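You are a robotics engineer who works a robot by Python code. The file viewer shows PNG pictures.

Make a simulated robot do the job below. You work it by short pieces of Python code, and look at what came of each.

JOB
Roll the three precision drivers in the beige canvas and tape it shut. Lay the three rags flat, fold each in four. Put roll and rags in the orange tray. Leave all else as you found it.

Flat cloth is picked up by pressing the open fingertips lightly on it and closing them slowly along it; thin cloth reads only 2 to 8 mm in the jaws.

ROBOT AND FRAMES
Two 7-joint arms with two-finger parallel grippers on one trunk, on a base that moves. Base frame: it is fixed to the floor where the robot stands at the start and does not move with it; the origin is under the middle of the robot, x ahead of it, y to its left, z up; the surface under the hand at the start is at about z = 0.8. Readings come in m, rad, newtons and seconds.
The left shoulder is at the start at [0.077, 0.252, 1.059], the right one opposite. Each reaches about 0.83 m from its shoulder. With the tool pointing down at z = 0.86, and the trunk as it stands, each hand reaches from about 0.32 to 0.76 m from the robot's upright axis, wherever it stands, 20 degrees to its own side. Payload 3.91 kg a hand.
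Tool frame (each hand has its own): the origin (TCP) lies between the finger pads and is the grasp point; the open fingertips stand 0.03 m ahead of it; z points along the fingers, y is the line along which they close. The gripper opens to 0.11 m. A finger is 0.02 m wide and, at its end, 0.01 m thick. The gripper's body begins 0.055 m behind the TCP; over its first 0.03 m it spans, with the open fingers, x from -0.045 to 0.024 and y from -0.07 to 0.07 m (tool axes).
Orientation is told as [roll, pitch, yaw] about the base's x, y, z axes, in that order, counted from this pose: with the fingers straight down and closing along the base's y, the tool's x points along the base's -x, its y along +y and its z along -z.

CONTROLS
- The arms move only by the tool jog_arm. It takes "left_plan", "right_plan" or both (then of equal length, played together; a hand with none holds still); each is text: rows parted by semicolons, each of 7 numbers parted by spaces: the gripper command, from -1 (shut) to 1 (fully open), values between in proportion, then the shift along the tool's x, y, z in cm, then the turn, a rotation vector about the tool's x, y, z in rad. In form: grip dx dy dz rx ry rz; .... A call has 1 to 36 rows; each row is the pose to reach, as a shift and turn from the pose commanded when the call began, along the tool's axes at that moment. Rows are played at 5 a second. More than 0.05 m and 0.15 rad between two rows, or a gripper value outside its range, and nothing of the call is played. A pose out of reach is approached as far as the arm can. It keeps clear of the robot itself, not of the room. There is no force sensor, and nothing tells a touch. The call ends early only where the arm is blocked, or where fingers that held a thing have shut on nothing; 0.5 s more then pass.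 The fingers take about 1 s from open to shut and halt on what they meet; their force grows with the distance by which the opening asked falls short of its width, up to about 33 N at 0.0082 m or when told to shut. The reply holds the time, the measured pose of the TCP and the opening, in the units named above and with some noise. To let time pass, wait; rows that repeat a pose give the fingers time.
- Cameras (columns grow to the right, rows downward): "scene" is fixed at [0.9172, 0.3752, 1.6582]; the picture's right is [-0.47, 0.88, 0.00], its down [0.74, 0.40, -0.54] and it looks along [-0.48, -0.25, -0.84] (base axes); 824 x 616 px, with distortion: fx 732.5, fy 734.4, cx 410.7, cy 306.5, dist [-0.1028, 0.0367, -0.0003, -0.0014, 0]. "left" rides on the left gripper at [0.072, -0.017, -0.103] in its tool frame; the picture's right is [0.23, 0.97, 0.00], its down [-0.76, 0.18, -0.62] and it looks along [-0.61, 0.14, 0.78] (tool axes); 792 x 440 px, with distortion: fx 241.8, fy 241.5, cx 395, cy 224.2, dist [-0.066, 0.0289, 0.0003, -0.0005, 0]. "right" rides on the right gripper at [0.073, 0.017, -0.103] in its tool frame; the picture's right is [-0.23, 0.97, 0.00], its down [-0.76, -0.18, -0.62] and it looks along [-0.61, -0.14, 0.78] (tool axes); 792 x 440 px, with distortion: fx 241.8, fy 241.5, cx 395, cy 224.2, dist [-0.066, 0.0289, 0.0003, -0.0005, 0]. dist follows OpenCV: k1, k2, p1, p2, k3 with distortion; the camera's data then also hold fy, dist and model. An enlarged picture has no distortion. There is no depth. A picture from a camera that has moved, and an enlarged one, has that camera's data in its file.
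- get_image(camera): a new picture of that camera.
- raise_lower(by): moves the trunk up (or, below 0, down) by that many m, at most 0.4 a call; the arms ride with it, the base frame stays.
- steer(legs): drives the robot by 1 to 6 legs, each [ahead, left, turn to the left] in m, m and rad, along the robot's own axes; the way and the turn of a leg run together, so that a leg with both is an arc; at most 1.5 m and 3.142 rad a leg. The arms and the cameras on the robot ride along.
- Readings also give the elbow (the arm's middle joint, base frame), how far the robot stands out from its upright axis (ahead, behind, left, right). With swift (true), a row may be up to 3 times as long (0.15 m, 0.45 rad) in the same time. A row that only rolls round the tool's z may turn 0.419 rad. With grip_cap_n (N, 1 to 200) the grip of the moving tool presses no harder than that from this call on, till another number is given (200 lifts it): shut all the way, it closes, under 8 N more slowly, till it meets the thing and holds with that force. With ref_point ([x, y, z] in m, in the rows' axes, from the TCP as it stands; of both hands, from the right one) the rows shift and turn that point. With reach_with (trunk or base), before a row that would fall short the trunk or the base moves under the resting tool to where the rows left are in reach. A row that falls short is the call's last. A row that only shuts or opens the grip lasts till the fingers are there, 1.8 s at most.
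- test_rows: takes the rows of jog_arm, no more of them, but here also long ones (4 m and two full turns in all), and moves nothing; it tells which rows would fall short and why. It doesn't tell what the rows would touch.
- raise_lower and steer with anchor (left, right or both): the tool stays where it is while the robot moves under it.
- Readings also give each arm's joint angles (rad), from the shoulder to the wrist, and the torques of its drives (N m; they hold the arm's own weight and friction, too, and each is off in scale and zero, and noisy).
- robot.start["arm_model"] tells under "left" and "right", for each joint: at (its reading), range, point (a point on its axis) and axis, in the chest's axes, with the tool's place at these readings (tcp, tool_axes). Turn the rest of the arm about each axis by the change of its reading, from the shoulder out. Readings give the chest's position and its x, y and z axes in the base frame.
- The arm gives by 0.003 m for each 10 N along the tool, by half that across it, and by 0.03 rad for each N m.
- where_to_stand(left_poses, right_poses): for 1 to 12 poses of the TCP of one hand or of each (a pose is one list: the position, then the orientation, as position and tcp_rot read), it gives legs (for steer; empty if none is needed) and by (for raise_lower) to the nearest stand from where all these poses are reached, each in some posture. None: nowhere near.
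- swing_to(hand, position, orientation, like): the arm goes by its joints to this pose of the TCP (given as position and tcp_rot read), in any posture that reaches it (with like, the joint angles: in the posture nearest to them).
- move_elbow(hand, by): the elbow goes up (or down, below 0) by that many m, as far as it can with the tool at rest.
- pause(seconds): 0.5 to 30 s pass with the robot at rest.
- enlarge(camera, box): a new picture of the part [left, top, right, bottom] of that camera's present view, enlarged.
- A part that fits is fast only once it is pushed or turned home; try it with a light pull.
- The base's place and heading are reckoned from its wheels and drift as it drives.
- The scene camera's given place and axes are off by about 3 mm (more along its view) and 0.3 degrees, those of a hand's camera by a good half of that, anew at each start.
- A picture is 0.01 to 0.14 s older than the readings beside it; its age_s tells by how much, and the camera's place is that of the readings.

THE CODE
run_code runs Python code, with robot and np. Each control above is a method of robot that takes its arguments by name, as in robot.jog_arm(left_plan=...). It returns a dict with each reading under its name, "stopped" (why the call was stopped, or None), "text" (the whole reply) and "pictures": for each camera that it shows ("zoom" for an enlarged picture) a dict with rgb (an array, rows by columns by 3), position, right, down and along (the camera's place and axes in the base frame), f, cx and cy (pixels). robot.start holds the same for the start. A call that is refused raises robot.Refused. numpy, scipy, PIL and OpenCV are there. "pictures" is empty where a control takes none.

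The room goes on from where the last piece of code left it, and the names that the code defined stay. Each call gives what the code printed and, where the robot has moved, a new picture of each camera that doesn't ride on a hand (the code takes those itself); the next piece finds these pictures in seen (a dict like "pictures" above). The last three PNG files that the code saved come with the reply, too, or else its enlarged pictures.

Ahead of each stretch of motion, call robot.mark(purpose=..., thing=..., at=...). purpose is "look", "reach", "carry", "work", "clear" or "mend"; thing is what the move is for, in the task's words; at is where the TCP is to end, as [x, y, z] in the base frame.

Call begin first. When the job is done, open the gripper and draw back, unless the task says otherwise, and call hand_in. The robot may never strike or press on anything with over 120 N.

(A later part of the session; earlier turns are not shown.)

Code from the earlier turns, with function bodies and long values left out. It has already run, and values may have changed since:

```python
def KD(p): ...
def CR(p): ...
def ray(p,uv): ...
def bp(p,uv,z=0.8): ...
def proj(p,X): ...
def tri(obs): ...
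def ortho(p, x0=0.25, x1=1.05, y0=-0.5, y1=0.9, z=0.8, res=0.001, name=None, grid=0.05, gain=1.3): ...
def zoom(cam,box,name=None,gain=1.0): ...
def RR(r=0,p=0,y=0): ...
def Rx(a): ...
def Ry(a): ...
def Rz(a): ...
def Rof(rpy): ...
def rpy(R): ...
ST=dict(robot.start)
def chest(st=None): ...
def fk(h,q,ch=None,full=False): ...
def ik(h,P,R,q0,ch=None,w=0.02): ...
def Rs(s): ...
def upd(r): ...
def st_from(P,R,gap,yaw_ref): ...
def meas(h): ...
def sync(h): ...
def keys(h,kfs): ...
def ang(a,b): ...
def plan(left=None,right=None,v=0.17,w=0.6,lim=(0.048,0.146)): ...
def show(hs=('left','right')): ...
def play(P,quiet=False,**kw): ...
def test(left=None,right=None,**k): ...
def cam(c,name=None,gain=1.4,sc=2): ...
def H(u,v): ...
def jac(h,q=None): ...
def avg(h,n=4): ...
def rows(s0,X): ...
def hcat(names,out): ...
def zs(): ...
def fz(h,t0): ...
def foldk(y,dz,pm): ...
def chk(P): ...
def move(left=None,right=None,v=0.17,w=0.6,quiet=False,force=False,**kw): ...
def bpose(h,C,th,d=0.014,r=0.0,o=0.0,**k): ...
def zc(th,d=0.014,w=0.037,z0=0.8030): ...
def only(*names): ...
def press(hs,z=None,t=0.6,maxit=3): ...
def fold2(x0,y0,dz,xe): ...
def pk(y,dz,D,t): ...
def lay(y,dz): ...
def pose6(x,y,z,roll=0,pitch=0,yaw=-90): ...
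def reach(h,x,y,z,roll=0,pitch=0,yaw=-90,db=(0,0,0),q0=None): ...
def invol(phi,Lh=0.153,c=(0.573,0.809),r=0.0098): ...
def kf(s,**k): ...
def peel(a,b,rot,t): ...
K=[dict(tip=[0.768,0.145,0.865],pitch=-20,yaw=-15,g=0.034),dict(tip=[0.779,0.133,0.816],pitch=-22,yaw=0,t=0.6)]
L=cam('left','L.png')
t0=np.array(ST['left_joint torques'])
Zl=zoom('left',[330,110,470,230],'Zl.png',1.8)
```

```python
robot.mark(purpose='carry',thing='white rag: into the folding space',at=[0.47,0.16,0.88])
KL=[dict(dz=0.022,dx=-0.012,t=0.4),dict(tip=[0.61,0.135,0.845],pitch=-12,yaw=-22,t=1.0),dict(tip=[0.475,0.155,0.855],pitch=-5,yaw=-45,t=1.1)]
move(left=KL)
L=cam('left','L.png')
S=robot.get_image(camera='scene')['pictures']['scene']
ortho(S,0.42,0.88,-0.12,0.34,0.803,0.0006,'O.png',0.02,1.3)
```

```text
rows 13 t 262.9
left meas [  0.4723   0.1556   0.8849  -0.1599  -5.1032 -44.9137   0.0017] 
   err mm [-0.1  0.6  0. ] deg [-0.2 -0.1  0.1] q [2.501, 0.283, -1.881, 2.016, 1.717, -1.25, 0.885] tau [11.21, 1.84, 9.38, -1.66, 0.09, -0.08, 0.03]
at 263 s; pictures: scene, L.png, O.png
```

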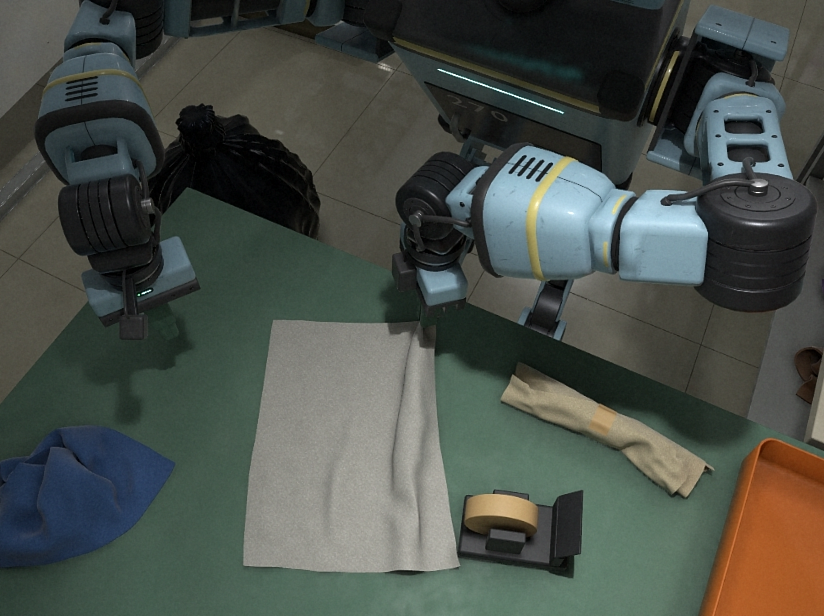

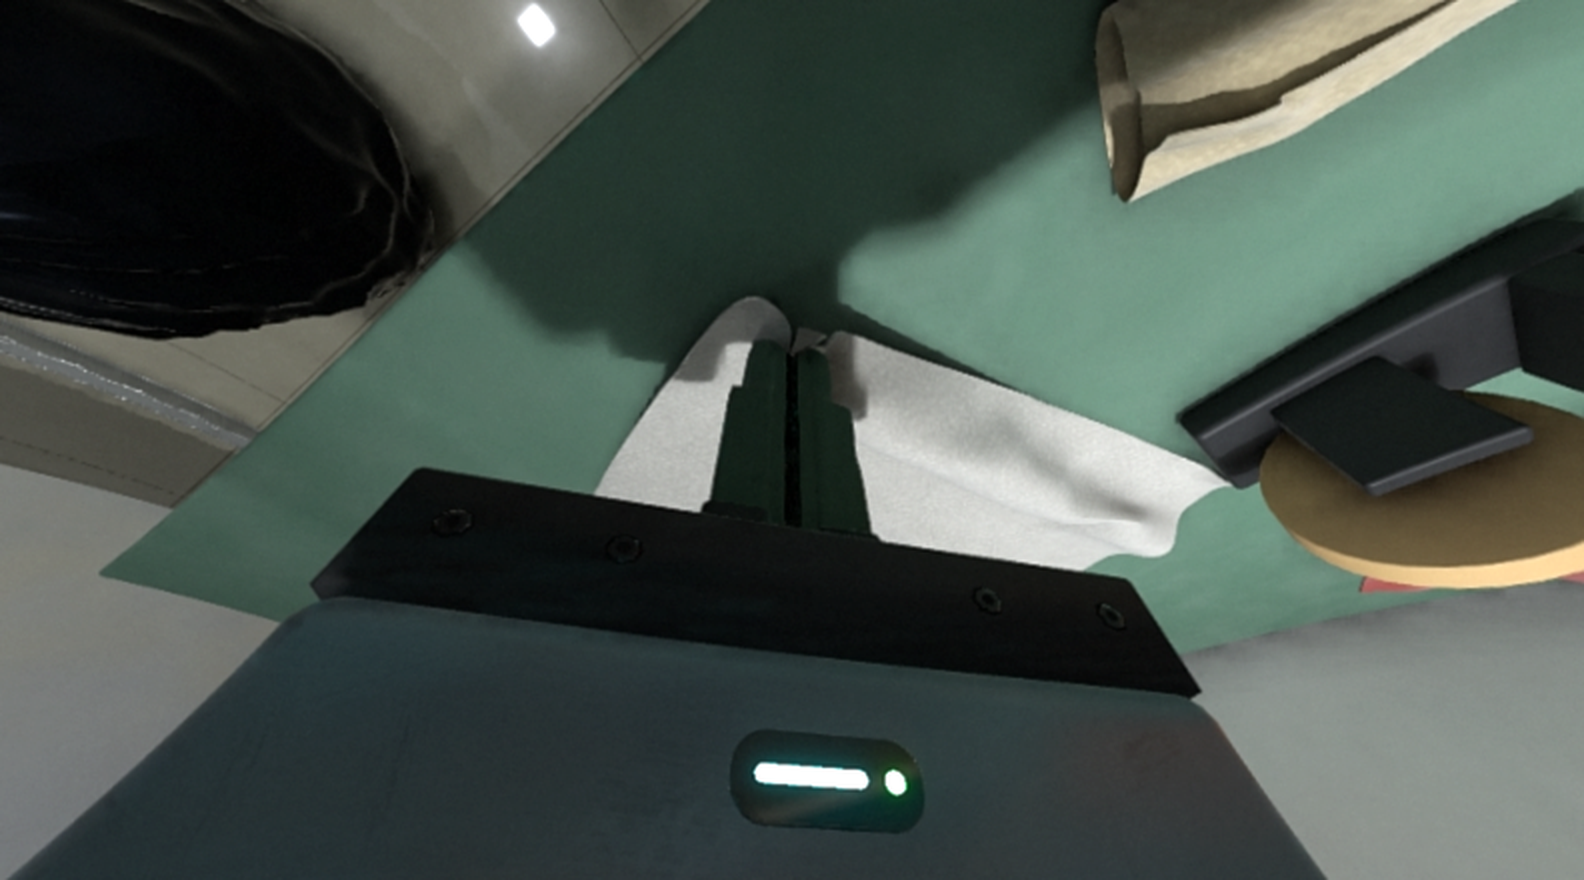

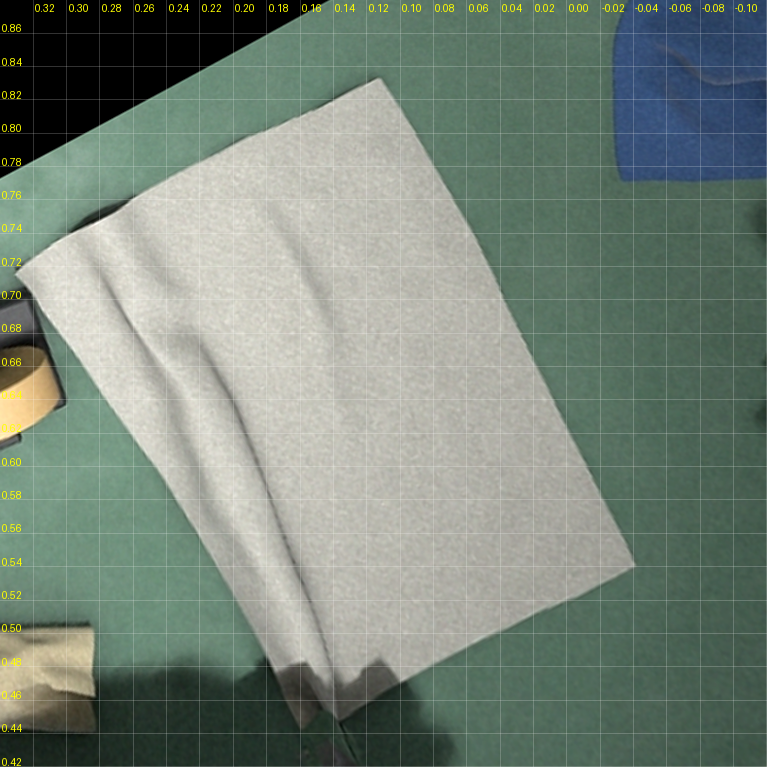

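```python
SO=np.array([0.001,-0.006,0])   # scene -> hand frame
def sc(uv,z=0.8,S=None): return bp(S or seen['scene'],uv,z)+SO
ZPc={'left':0.8262,'right':0.828}
def uv_(a): a=np.radians(a);return np.array([np.cos(a),np.sin(a),0])
def scoop(h,P,a,yaw,g0=0.03,z=None,hov=0.022,tin=None,**k):
    """P: where the inner pad's face goes; a: inward direction (deg)"""
    u=uv_(a);z=z or ZPc[h];P=np.array([P[0],P[1],z])
    A=[dict(p=P-u*g0/2+[0,0,hov],roll=0,pitch=0,yaw=yaw,g=g0,**({'t':tin} if tin else {})),dict(p=P-u*g0/2,t=0.5)]
    B=[dict(p=P-u*0.0065,g=0.013,t=0.8),dict(p=P-u*0.001,g=0,t=0.2),dict(t=0.2)]
    return A,B
c=sc((273,320));print(c,sc((244,566)),sc((459,567)))
P=c+0.015*uv_(27)+0.015*uv_(117)
A,B=scoop('right',P,27,-63)
robot.mark(purpose='reach',thing='white rag: second near corner',at=[float(P[0]),float(P[1]),0.828])
move(right=A+B)
Zr=zoom('right',[320,110,470,240],'Zr.png',1.8)
```

```text
[ 0.541  -0.0479  0.8   ] [0.8346 0.1072 0.8   ] [0.7181 0.3252 0.8   ]
rows 19 t 267.2
right meas [  0.5459  -0.0279   0.8304   0.1292  -0.2557 -63.1975   0.    ] 
   err mm [-0.8  0.3  2.4] deg [ 0.1 -0.3 -0.2] q [2.332, 0.646, -1.93, 1.908, -1.504, 1.29, -0.812] tau [14.44, -1.11, 6.62, -1.63, -0.02, -0.09, -0.08]
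at 267 s; pictures: scene, Zr.png
```

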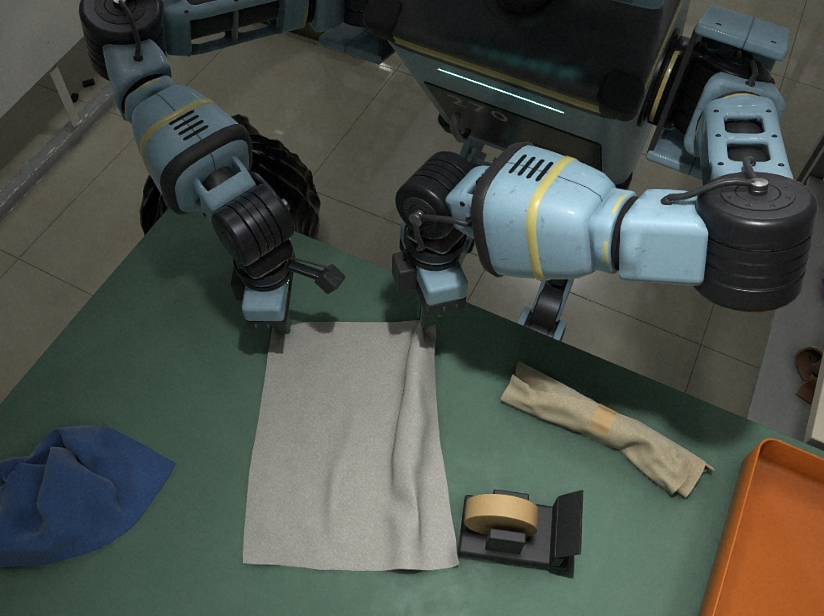

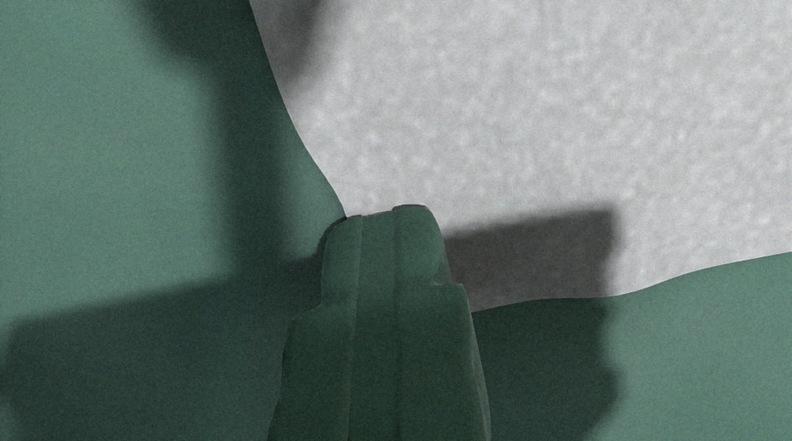

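```python
def ridge(h,P,yaw,g0=0.028,z=None,hov=0.02,tin=None,**k):
    z=z or ZPc[h];P=np.array([P[0],P[1],z])
    A=[{**dict(p=P+[0,0,hov],roll=0,pitch=0,yaw=yaw,g=g0),**({'t':tin} if tin else {}),**k},dict(p=P,t=0.4)]
    B=[dict(g=0.013,t=0.8),dict(g=0,t=0.2),dict(t=0.2)]
    return A,B
P=c+0.026*uv_(72)
A,B=ridge('right',P,-108,hov=0.012)
robot.mark(purpose='mend',thing='white rag: second near corner, missed at first',at=[float(P[0]),float(P[1]),0.828])
move(right=[dict(dz=0.010,t=0.2)]+A+B)
Zr=zoom('right',[320,110,470,240],'Zr.png',1.8)
```

```text
rows 17 t 271.6
right meas [   0.5488   -0.0227    0.8303    0.1108   -0.2164 -107.8884    0.0022] 
   err mm [-0.2  0.5  2.3] deg [ 0.1 -0.2  0.1] q [2.354, 0.623, -1.948, 1.894, -1.484, 1.276, -0.031] tau [14.81, -1.41, 6.66, -1.83, 0.0, -0.04, -0.12]
at 272 s; pictures: scene, Zr.png
```

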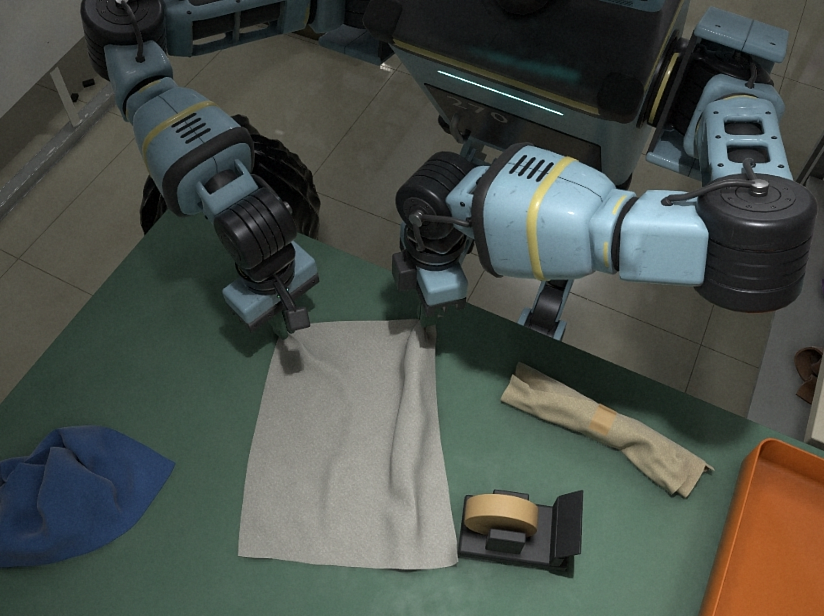

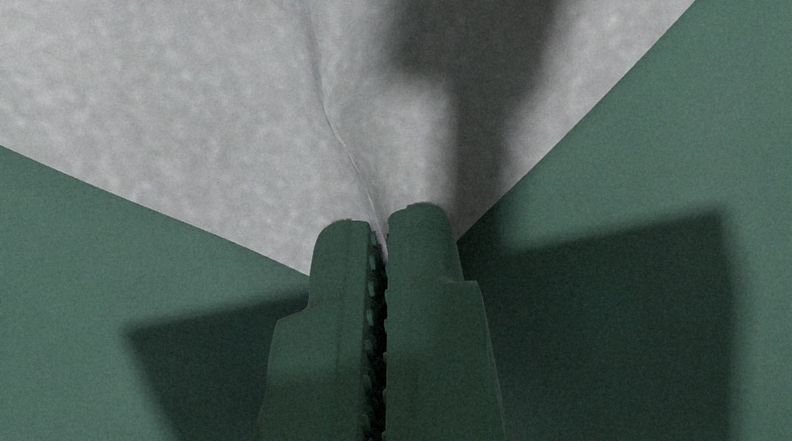

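```python
def two(pts,yl,yr):
    KL=[];KR=[]
    for (x,z,p,t) in pts:
        KL.append(dict(tip=[x,yl,z-0.0018],pitch=p,roll=0,yaw=-43,t=t));KR.append(dict(tip=[x,yr,z],pitch=p,roll=0,yaw=-135,t=t))
    return KL,KR
KL,KR=two([(0.585,0.97,-10,1.0),(0.71,1.105,-22,1.1)],0.19,-0.016)
KL[0]['tip'][0]=0.565;KR[0]['tip'][0]=0.60;KL[0]['tip'][1]=0.18
robot.mark(purpose='work',thing='white rag: lay flat',at=[0.425,0.087,0.83])
move(left=KL,right=KR)
L=cam('left','L.png');R=cam('right','R.png')
```

```text
rows 11 t 274.2
left meas [  0.6986   0.19     1.1312  -0.0663 -22.0648 -43.0165   0.0017] 
   err mm [-0.2  0.   0.2] deg [-0.1 -0.1 -0. ] q [2.698, 0.155, -1.744, 1.052, 1.792, -1.531, 0.126] tau [12.81, 2.18, 6.7, -2.8, -0.26, 0.41, 0.08]
right meas [   0.6988   -0.0164    1.1327    0.1529  -22.0619 -135.0762    0.0022] 
   err mm [ 0.  -0.4 -0.1] deg [ 0.2 -0.1 -0.1] q [2.705, 0.391, -1.735, 1.215, -1.381, 1.541, 0.024] tau [18.2, -0.06, 6.91, -3.48, -0.31, -0.28, -0.03]
at 275 s; pictures: scene, L.png, R.png
```

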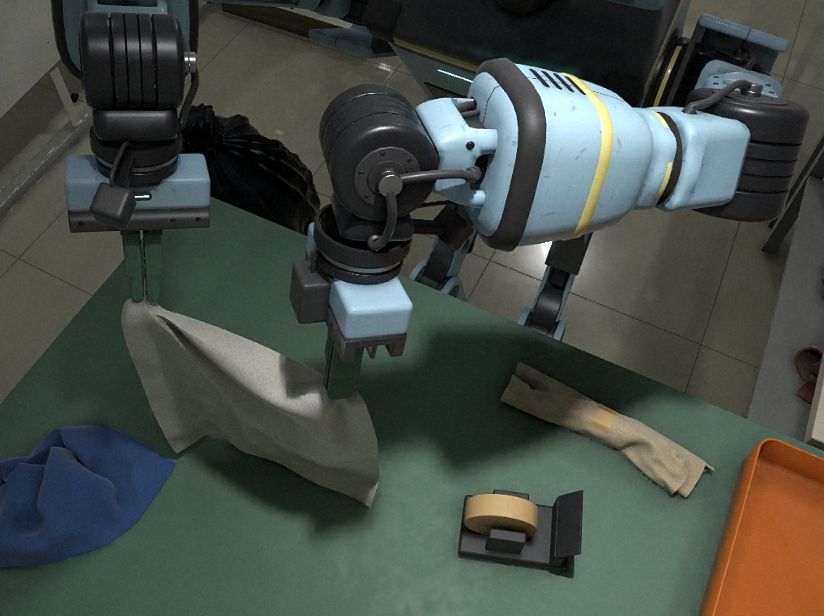

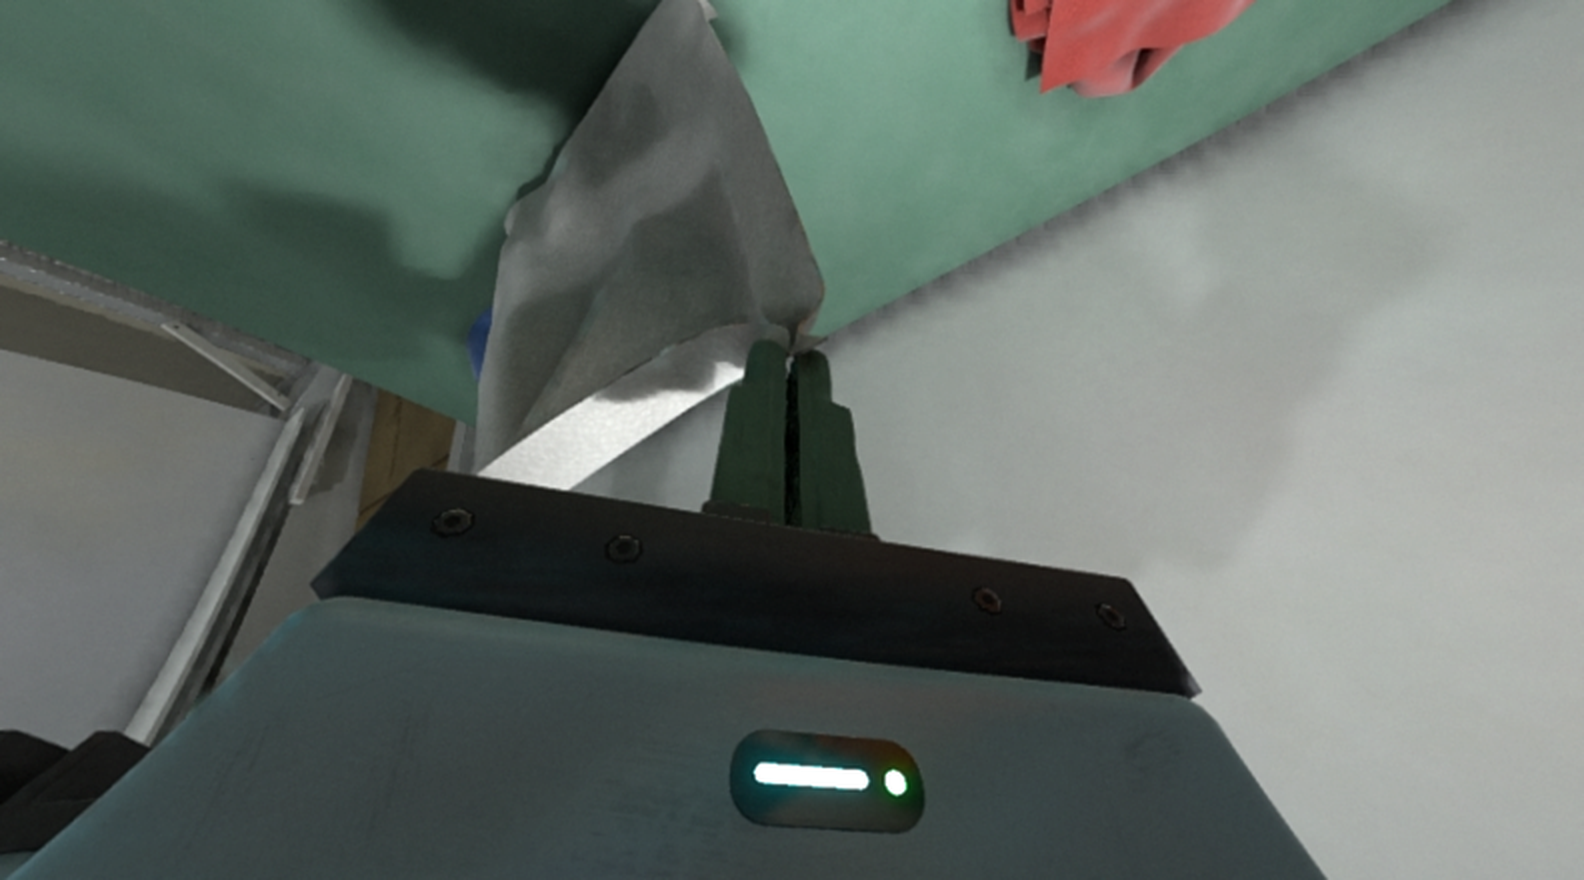

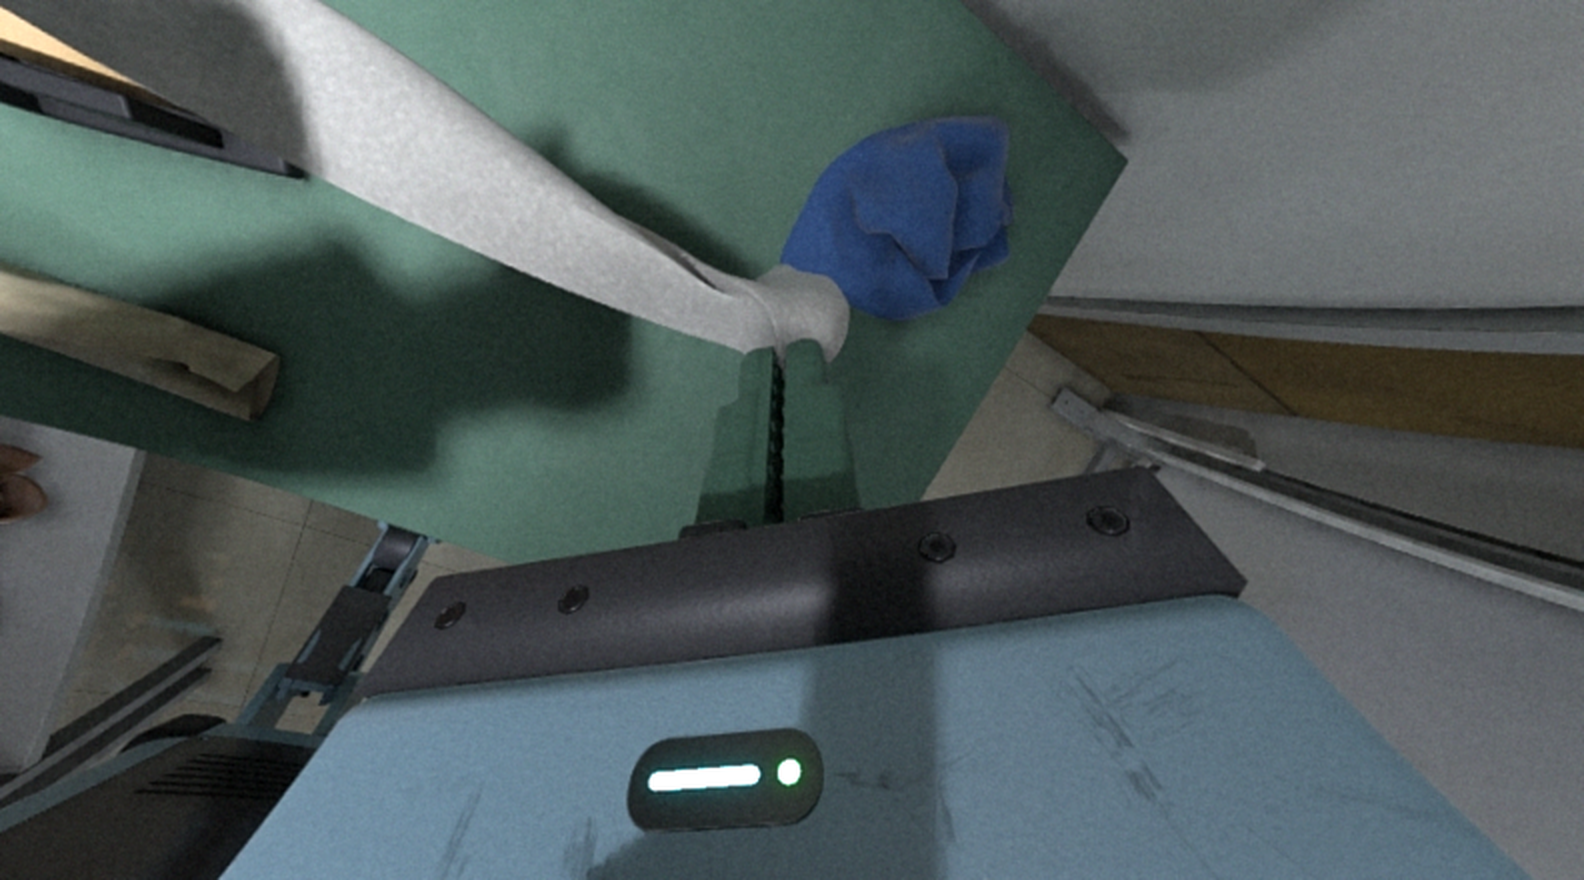

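```python
KL,KR=two([(0.645,1.07,-20,0.5),(0.52,0.94,-12,0.9),(0.445,0.835,-3,0.7),(0.428,0.803,0,0.4)],0.19,-0.016)
KL.append(dict(z=0.8272,t=0.2));KR.append(dict(z=0.829,t=0.2))
move(left=KL,right=KR)
S=robot.get_image(camera='scene')['pictures']['scene']
ortho(S,0.38,0.80,-0.12,0.30,0.80,0.0006,'O.png',0.02,1.3)
L=cam('left','L.png');R=cam('right','R.png')
```

```text
rows 15 t 278.7
left meas [  0.4278   0.1905   0.8295  -0.2791  -0.1315 -42.9718   0.0017] 
   err mm [-0.2  0.5  2.3] deg [-0.3 -0.1  0. ] q [2.354, 0.382, -1.911, 2.173, 1.592, -1.243, 1.0] tau [8.98, 0.07, 6.56, -0.46, 0.2, 0.28, 0.08]
right meas [   0.4279   -0.0159    0.8311    0.1621    0.0004 -134.8741    0.0022] 
   err mm [-0.1  0.1  2.1] deg [0.2 0.  0.1] q [2.353, 0.702, -1.939, 2.323, -1.604, 1.292, 0.81] tau [11.49, -1.82, 5.69, -0.91, 0.21, -0.07, -0.04]
at 279 s; pictures: scene, O.png, L.png, R.png
```

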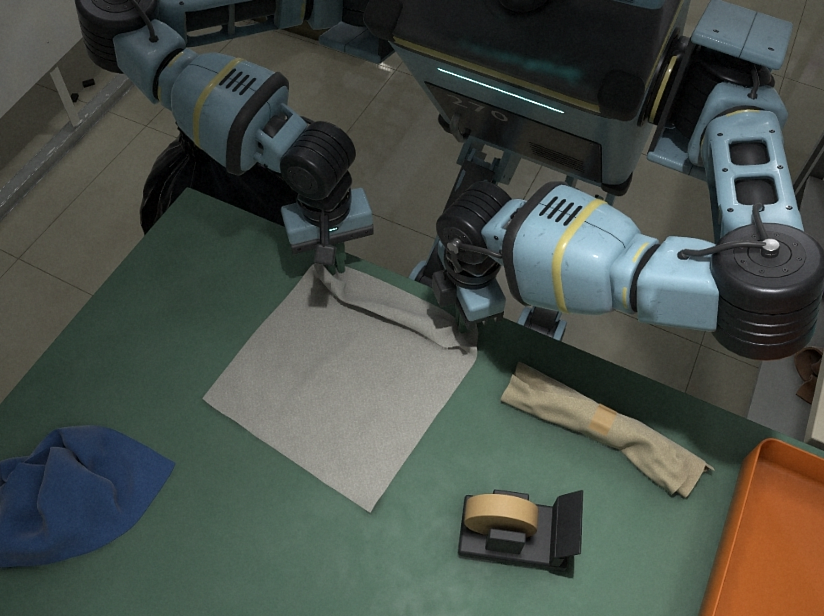

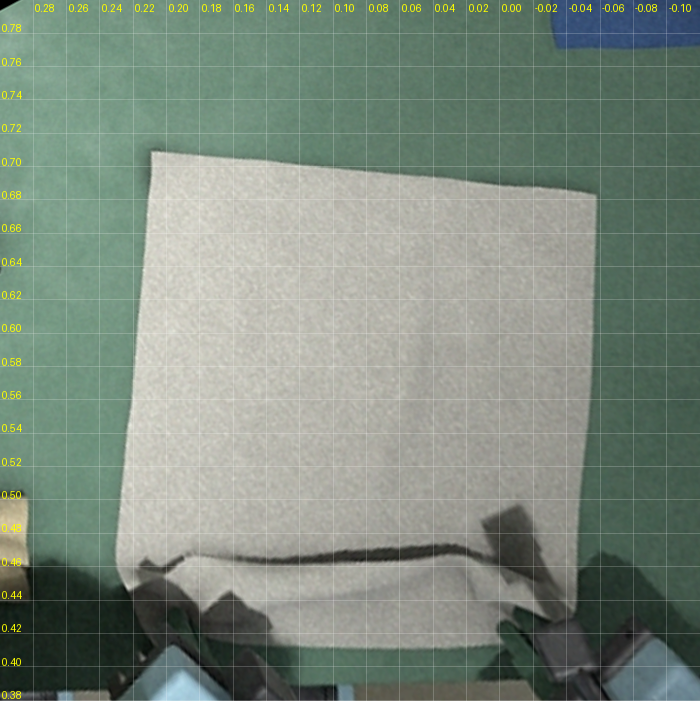

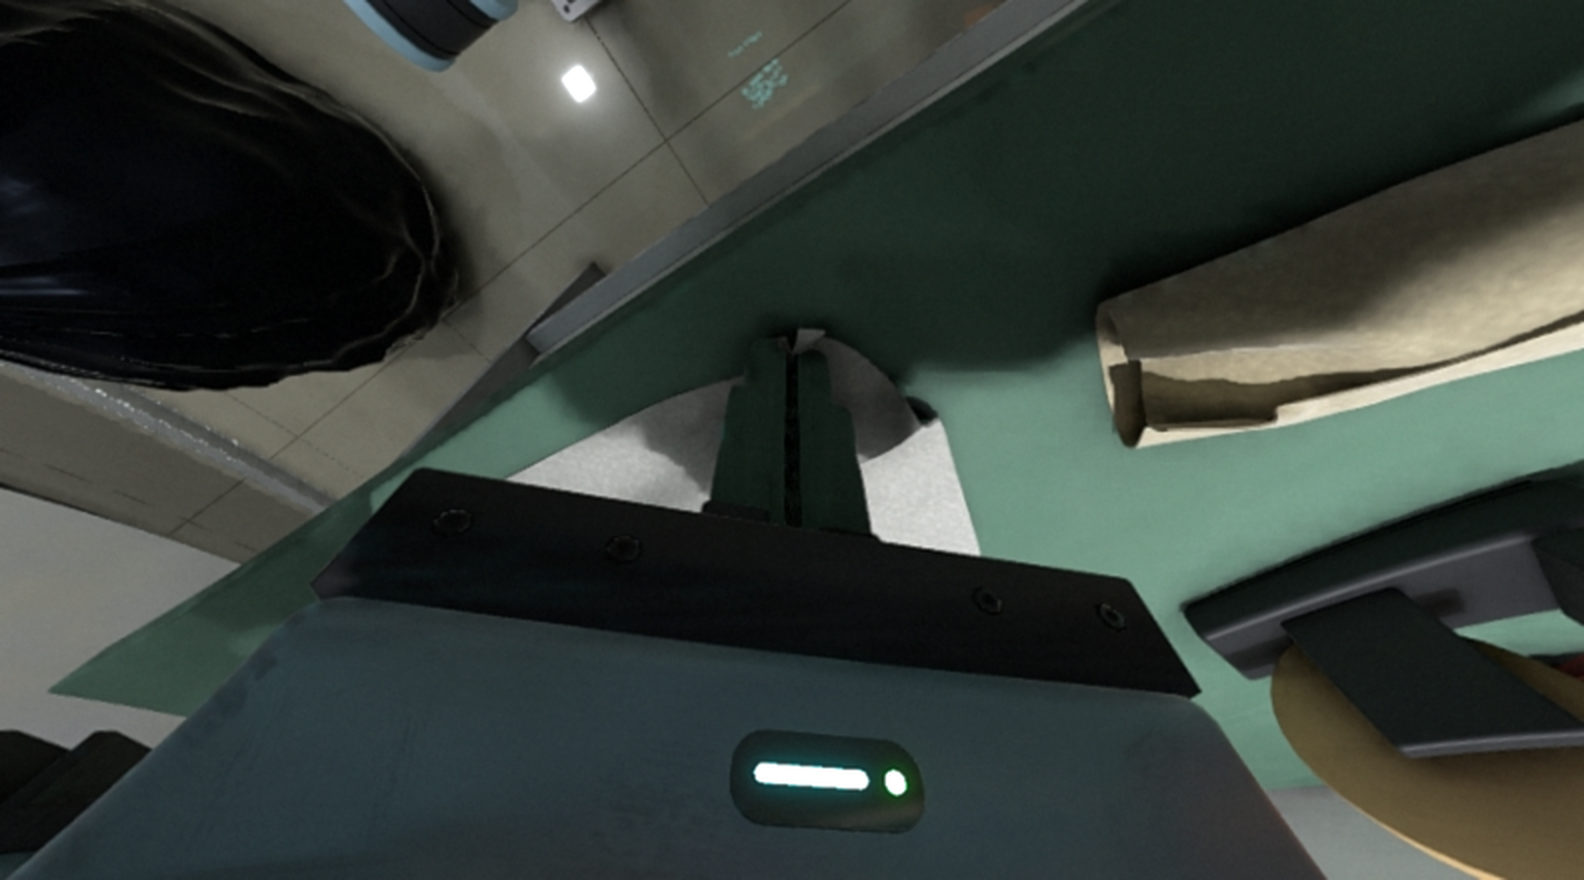

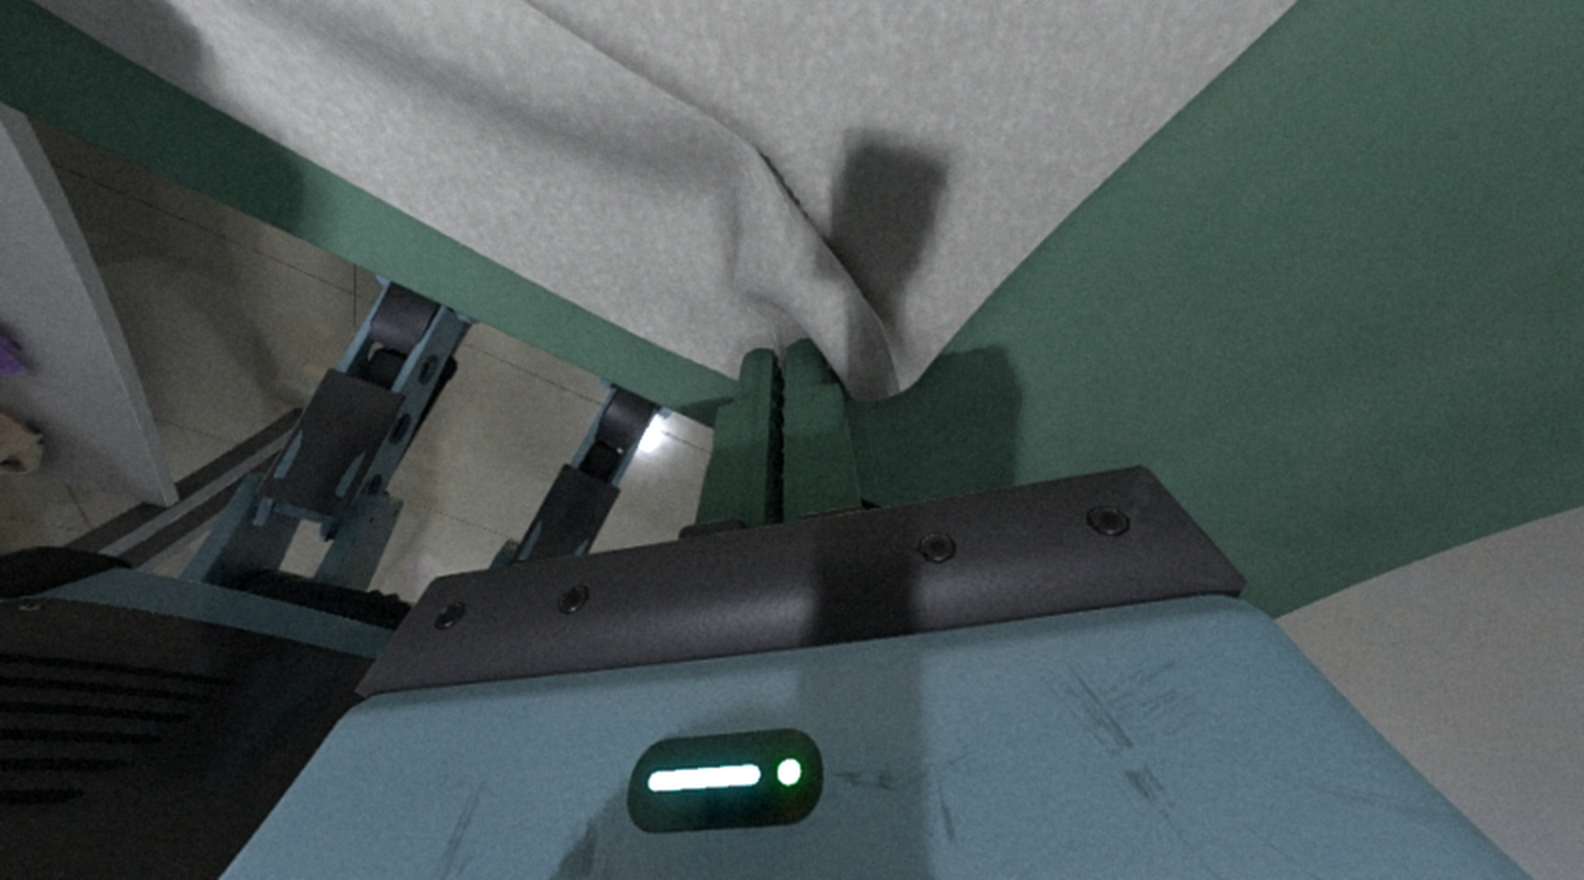

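```python
robot.mark(purpose='mend',thing='white rag: lay flat without the pleat',at=[0.437,0.107,0.83])
KL,KR=two([(0.55,0.97,-12,0.9),(0.70,1.11,-26,0.9),(0.765,1.11,-30,0.6),(0.715,1.06,-26,0.6),(0.535,0.865,-10,1.4),(0.465,0.815,-2,0.6),(0.441,0.803,0,0.4)],0.21,0.003)
for k in KL[-3:]: k['tip'][0]-=0.008
KL.append(dict(z=0.8282,t=0.2));KR.append(dict(z=0.830,t=0.2))
move(left=KL,right=KR)
S=robot.get_image(camera='scene')['pictures']['scene']
ortho(S,0.38,0.80,-0.12,0.30,0.80,0.0006,'O.png',0.02,1.3)
R=cam('right','R.png')
```

```text
rows 29 t 284.9
left meas [  0.4327   0.2095   0.8302  -0.0062   0.1619 -42.7998   0.0017] 
   err mm [-0.3 -0.5  2. ] deg [-0.   0.2  0.2] q [2.286, 0.466, -1.848, 2.192, 1.56, -1.321, 0.962] tau [8.74, -1.1, 6.77, -0.59, 0.15, 0.24, 0.05]
right meas [   0.4404    0.0031    0.831    -0.0004    0.1621 -134.8744    0.0022] 
   err mm [-0.6  0.1  1. ] deg [-0.   0.2  0.1] q [2.34, 0.632, -1.918, 2.255, -1.583, 1.293, 0.812] tau [13.7, -1.32, 6.46, -1.36, 0.16, -0.05, -0.13]
at 285 s; pictures: scene, O.png, R.png
```

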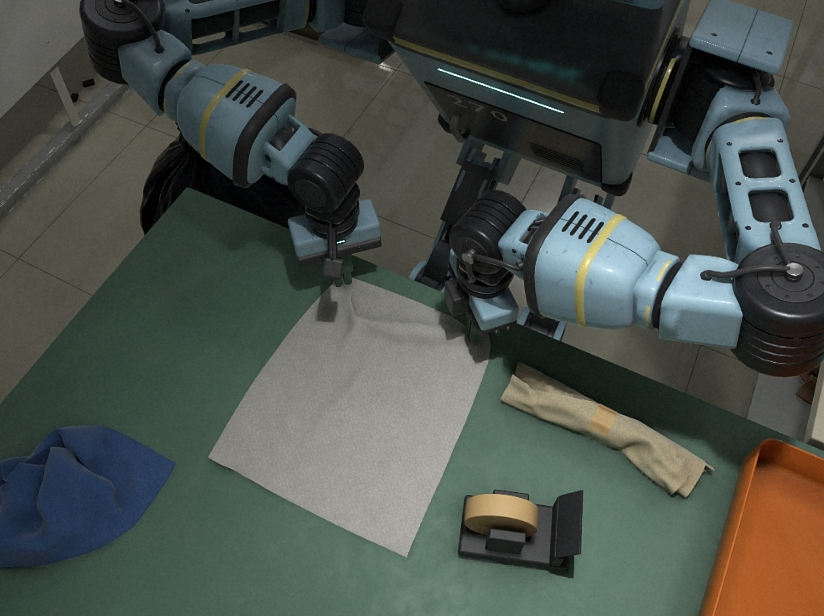

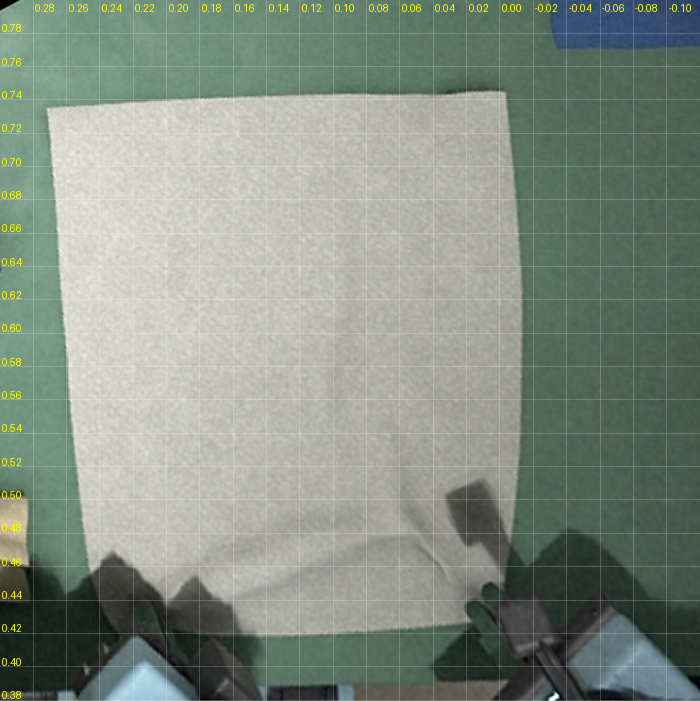

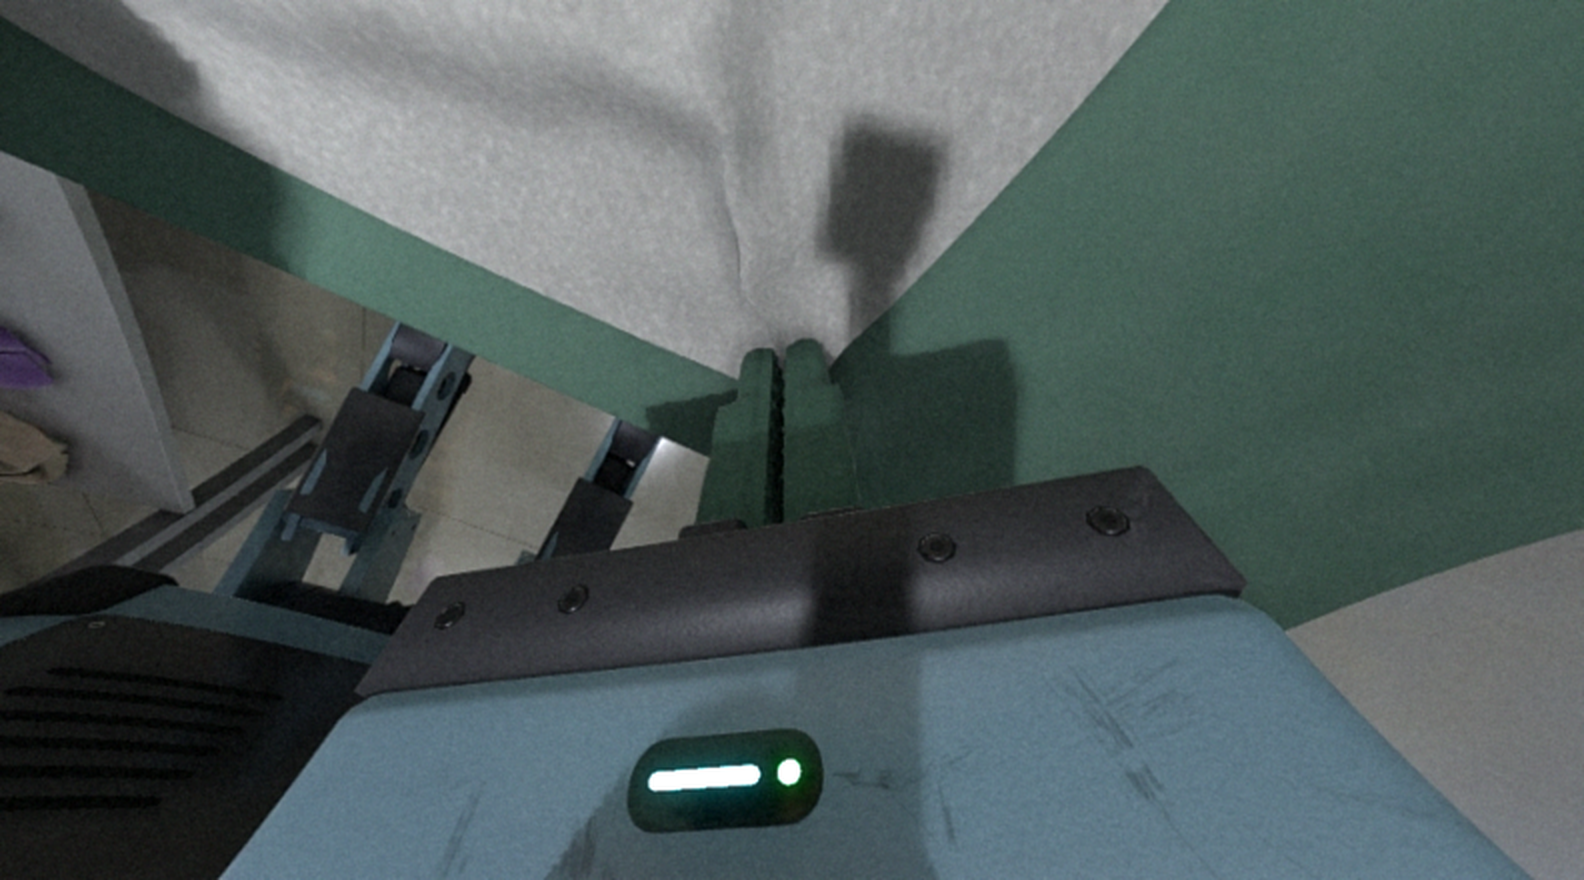

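```python
robot.mark(purpose='clear',thing='white rag: lies flat',at=[0.42,0.107,0.87])
move(left=[dict(dx=-0.008,dy=0.010,g=0.028,t=0.8),dict(dz=0.035,t=0.4)],right=[dict(dx=-0.009,dy=-0.010,g=0.028,t=0.8),dict(dz=0.035,t=0.4)],quiet=True)
S=robot.get_image(camera='scene')['pictures']['scene']
ortho(S,0.38,0.80,-0.12,0.30,0.80,0.0006,'O.png',0.02,1.3)
robot.mark(purpose='reach',thing='white rag: far corners',at=[0.72,0.13,0.855])
move(left=[dict(p=[0.716,0.250,0.858],yaw=-90,g=0.024,t=1.7)],right=[dict(p=[0.726,0.006,0.858],yaw=-90,g=0.024,t=1.7)])
L=cam('left','L.png');R=cam('right','R.png')
```

```text
rows 9 t 288.9
left meas [  0.716    0.2502   0.8575   0.0007   0.1719 -90.2409   0.0252] 
   err mm [-0.   0.2 -0.5] deg [ 0.   0.2 -0.2] q [2.203, 0.225, -1.751, 0.962, 1.719, -1.475, -0.852] tau [15.64, -0.15, 7.43, -1.14, -0.02, 0.15, 0.06]
right meas [  0.7258   0.0061   0.8582   0.2874   0.4004 -90.1243   0.0254] 
   err mm [-0.2  0.1  0.2] deg [ 0.3  0.4 -0.1] q [2.21, 0.216, -1.773, 0.899, -1.391, 1.47, -0.901] tau [22.27, 0.38, 5.93, -2.06, 0.04, -0.03, -0.07]
at 289 s; pictures: scene, O.png, L.png, R.png
```

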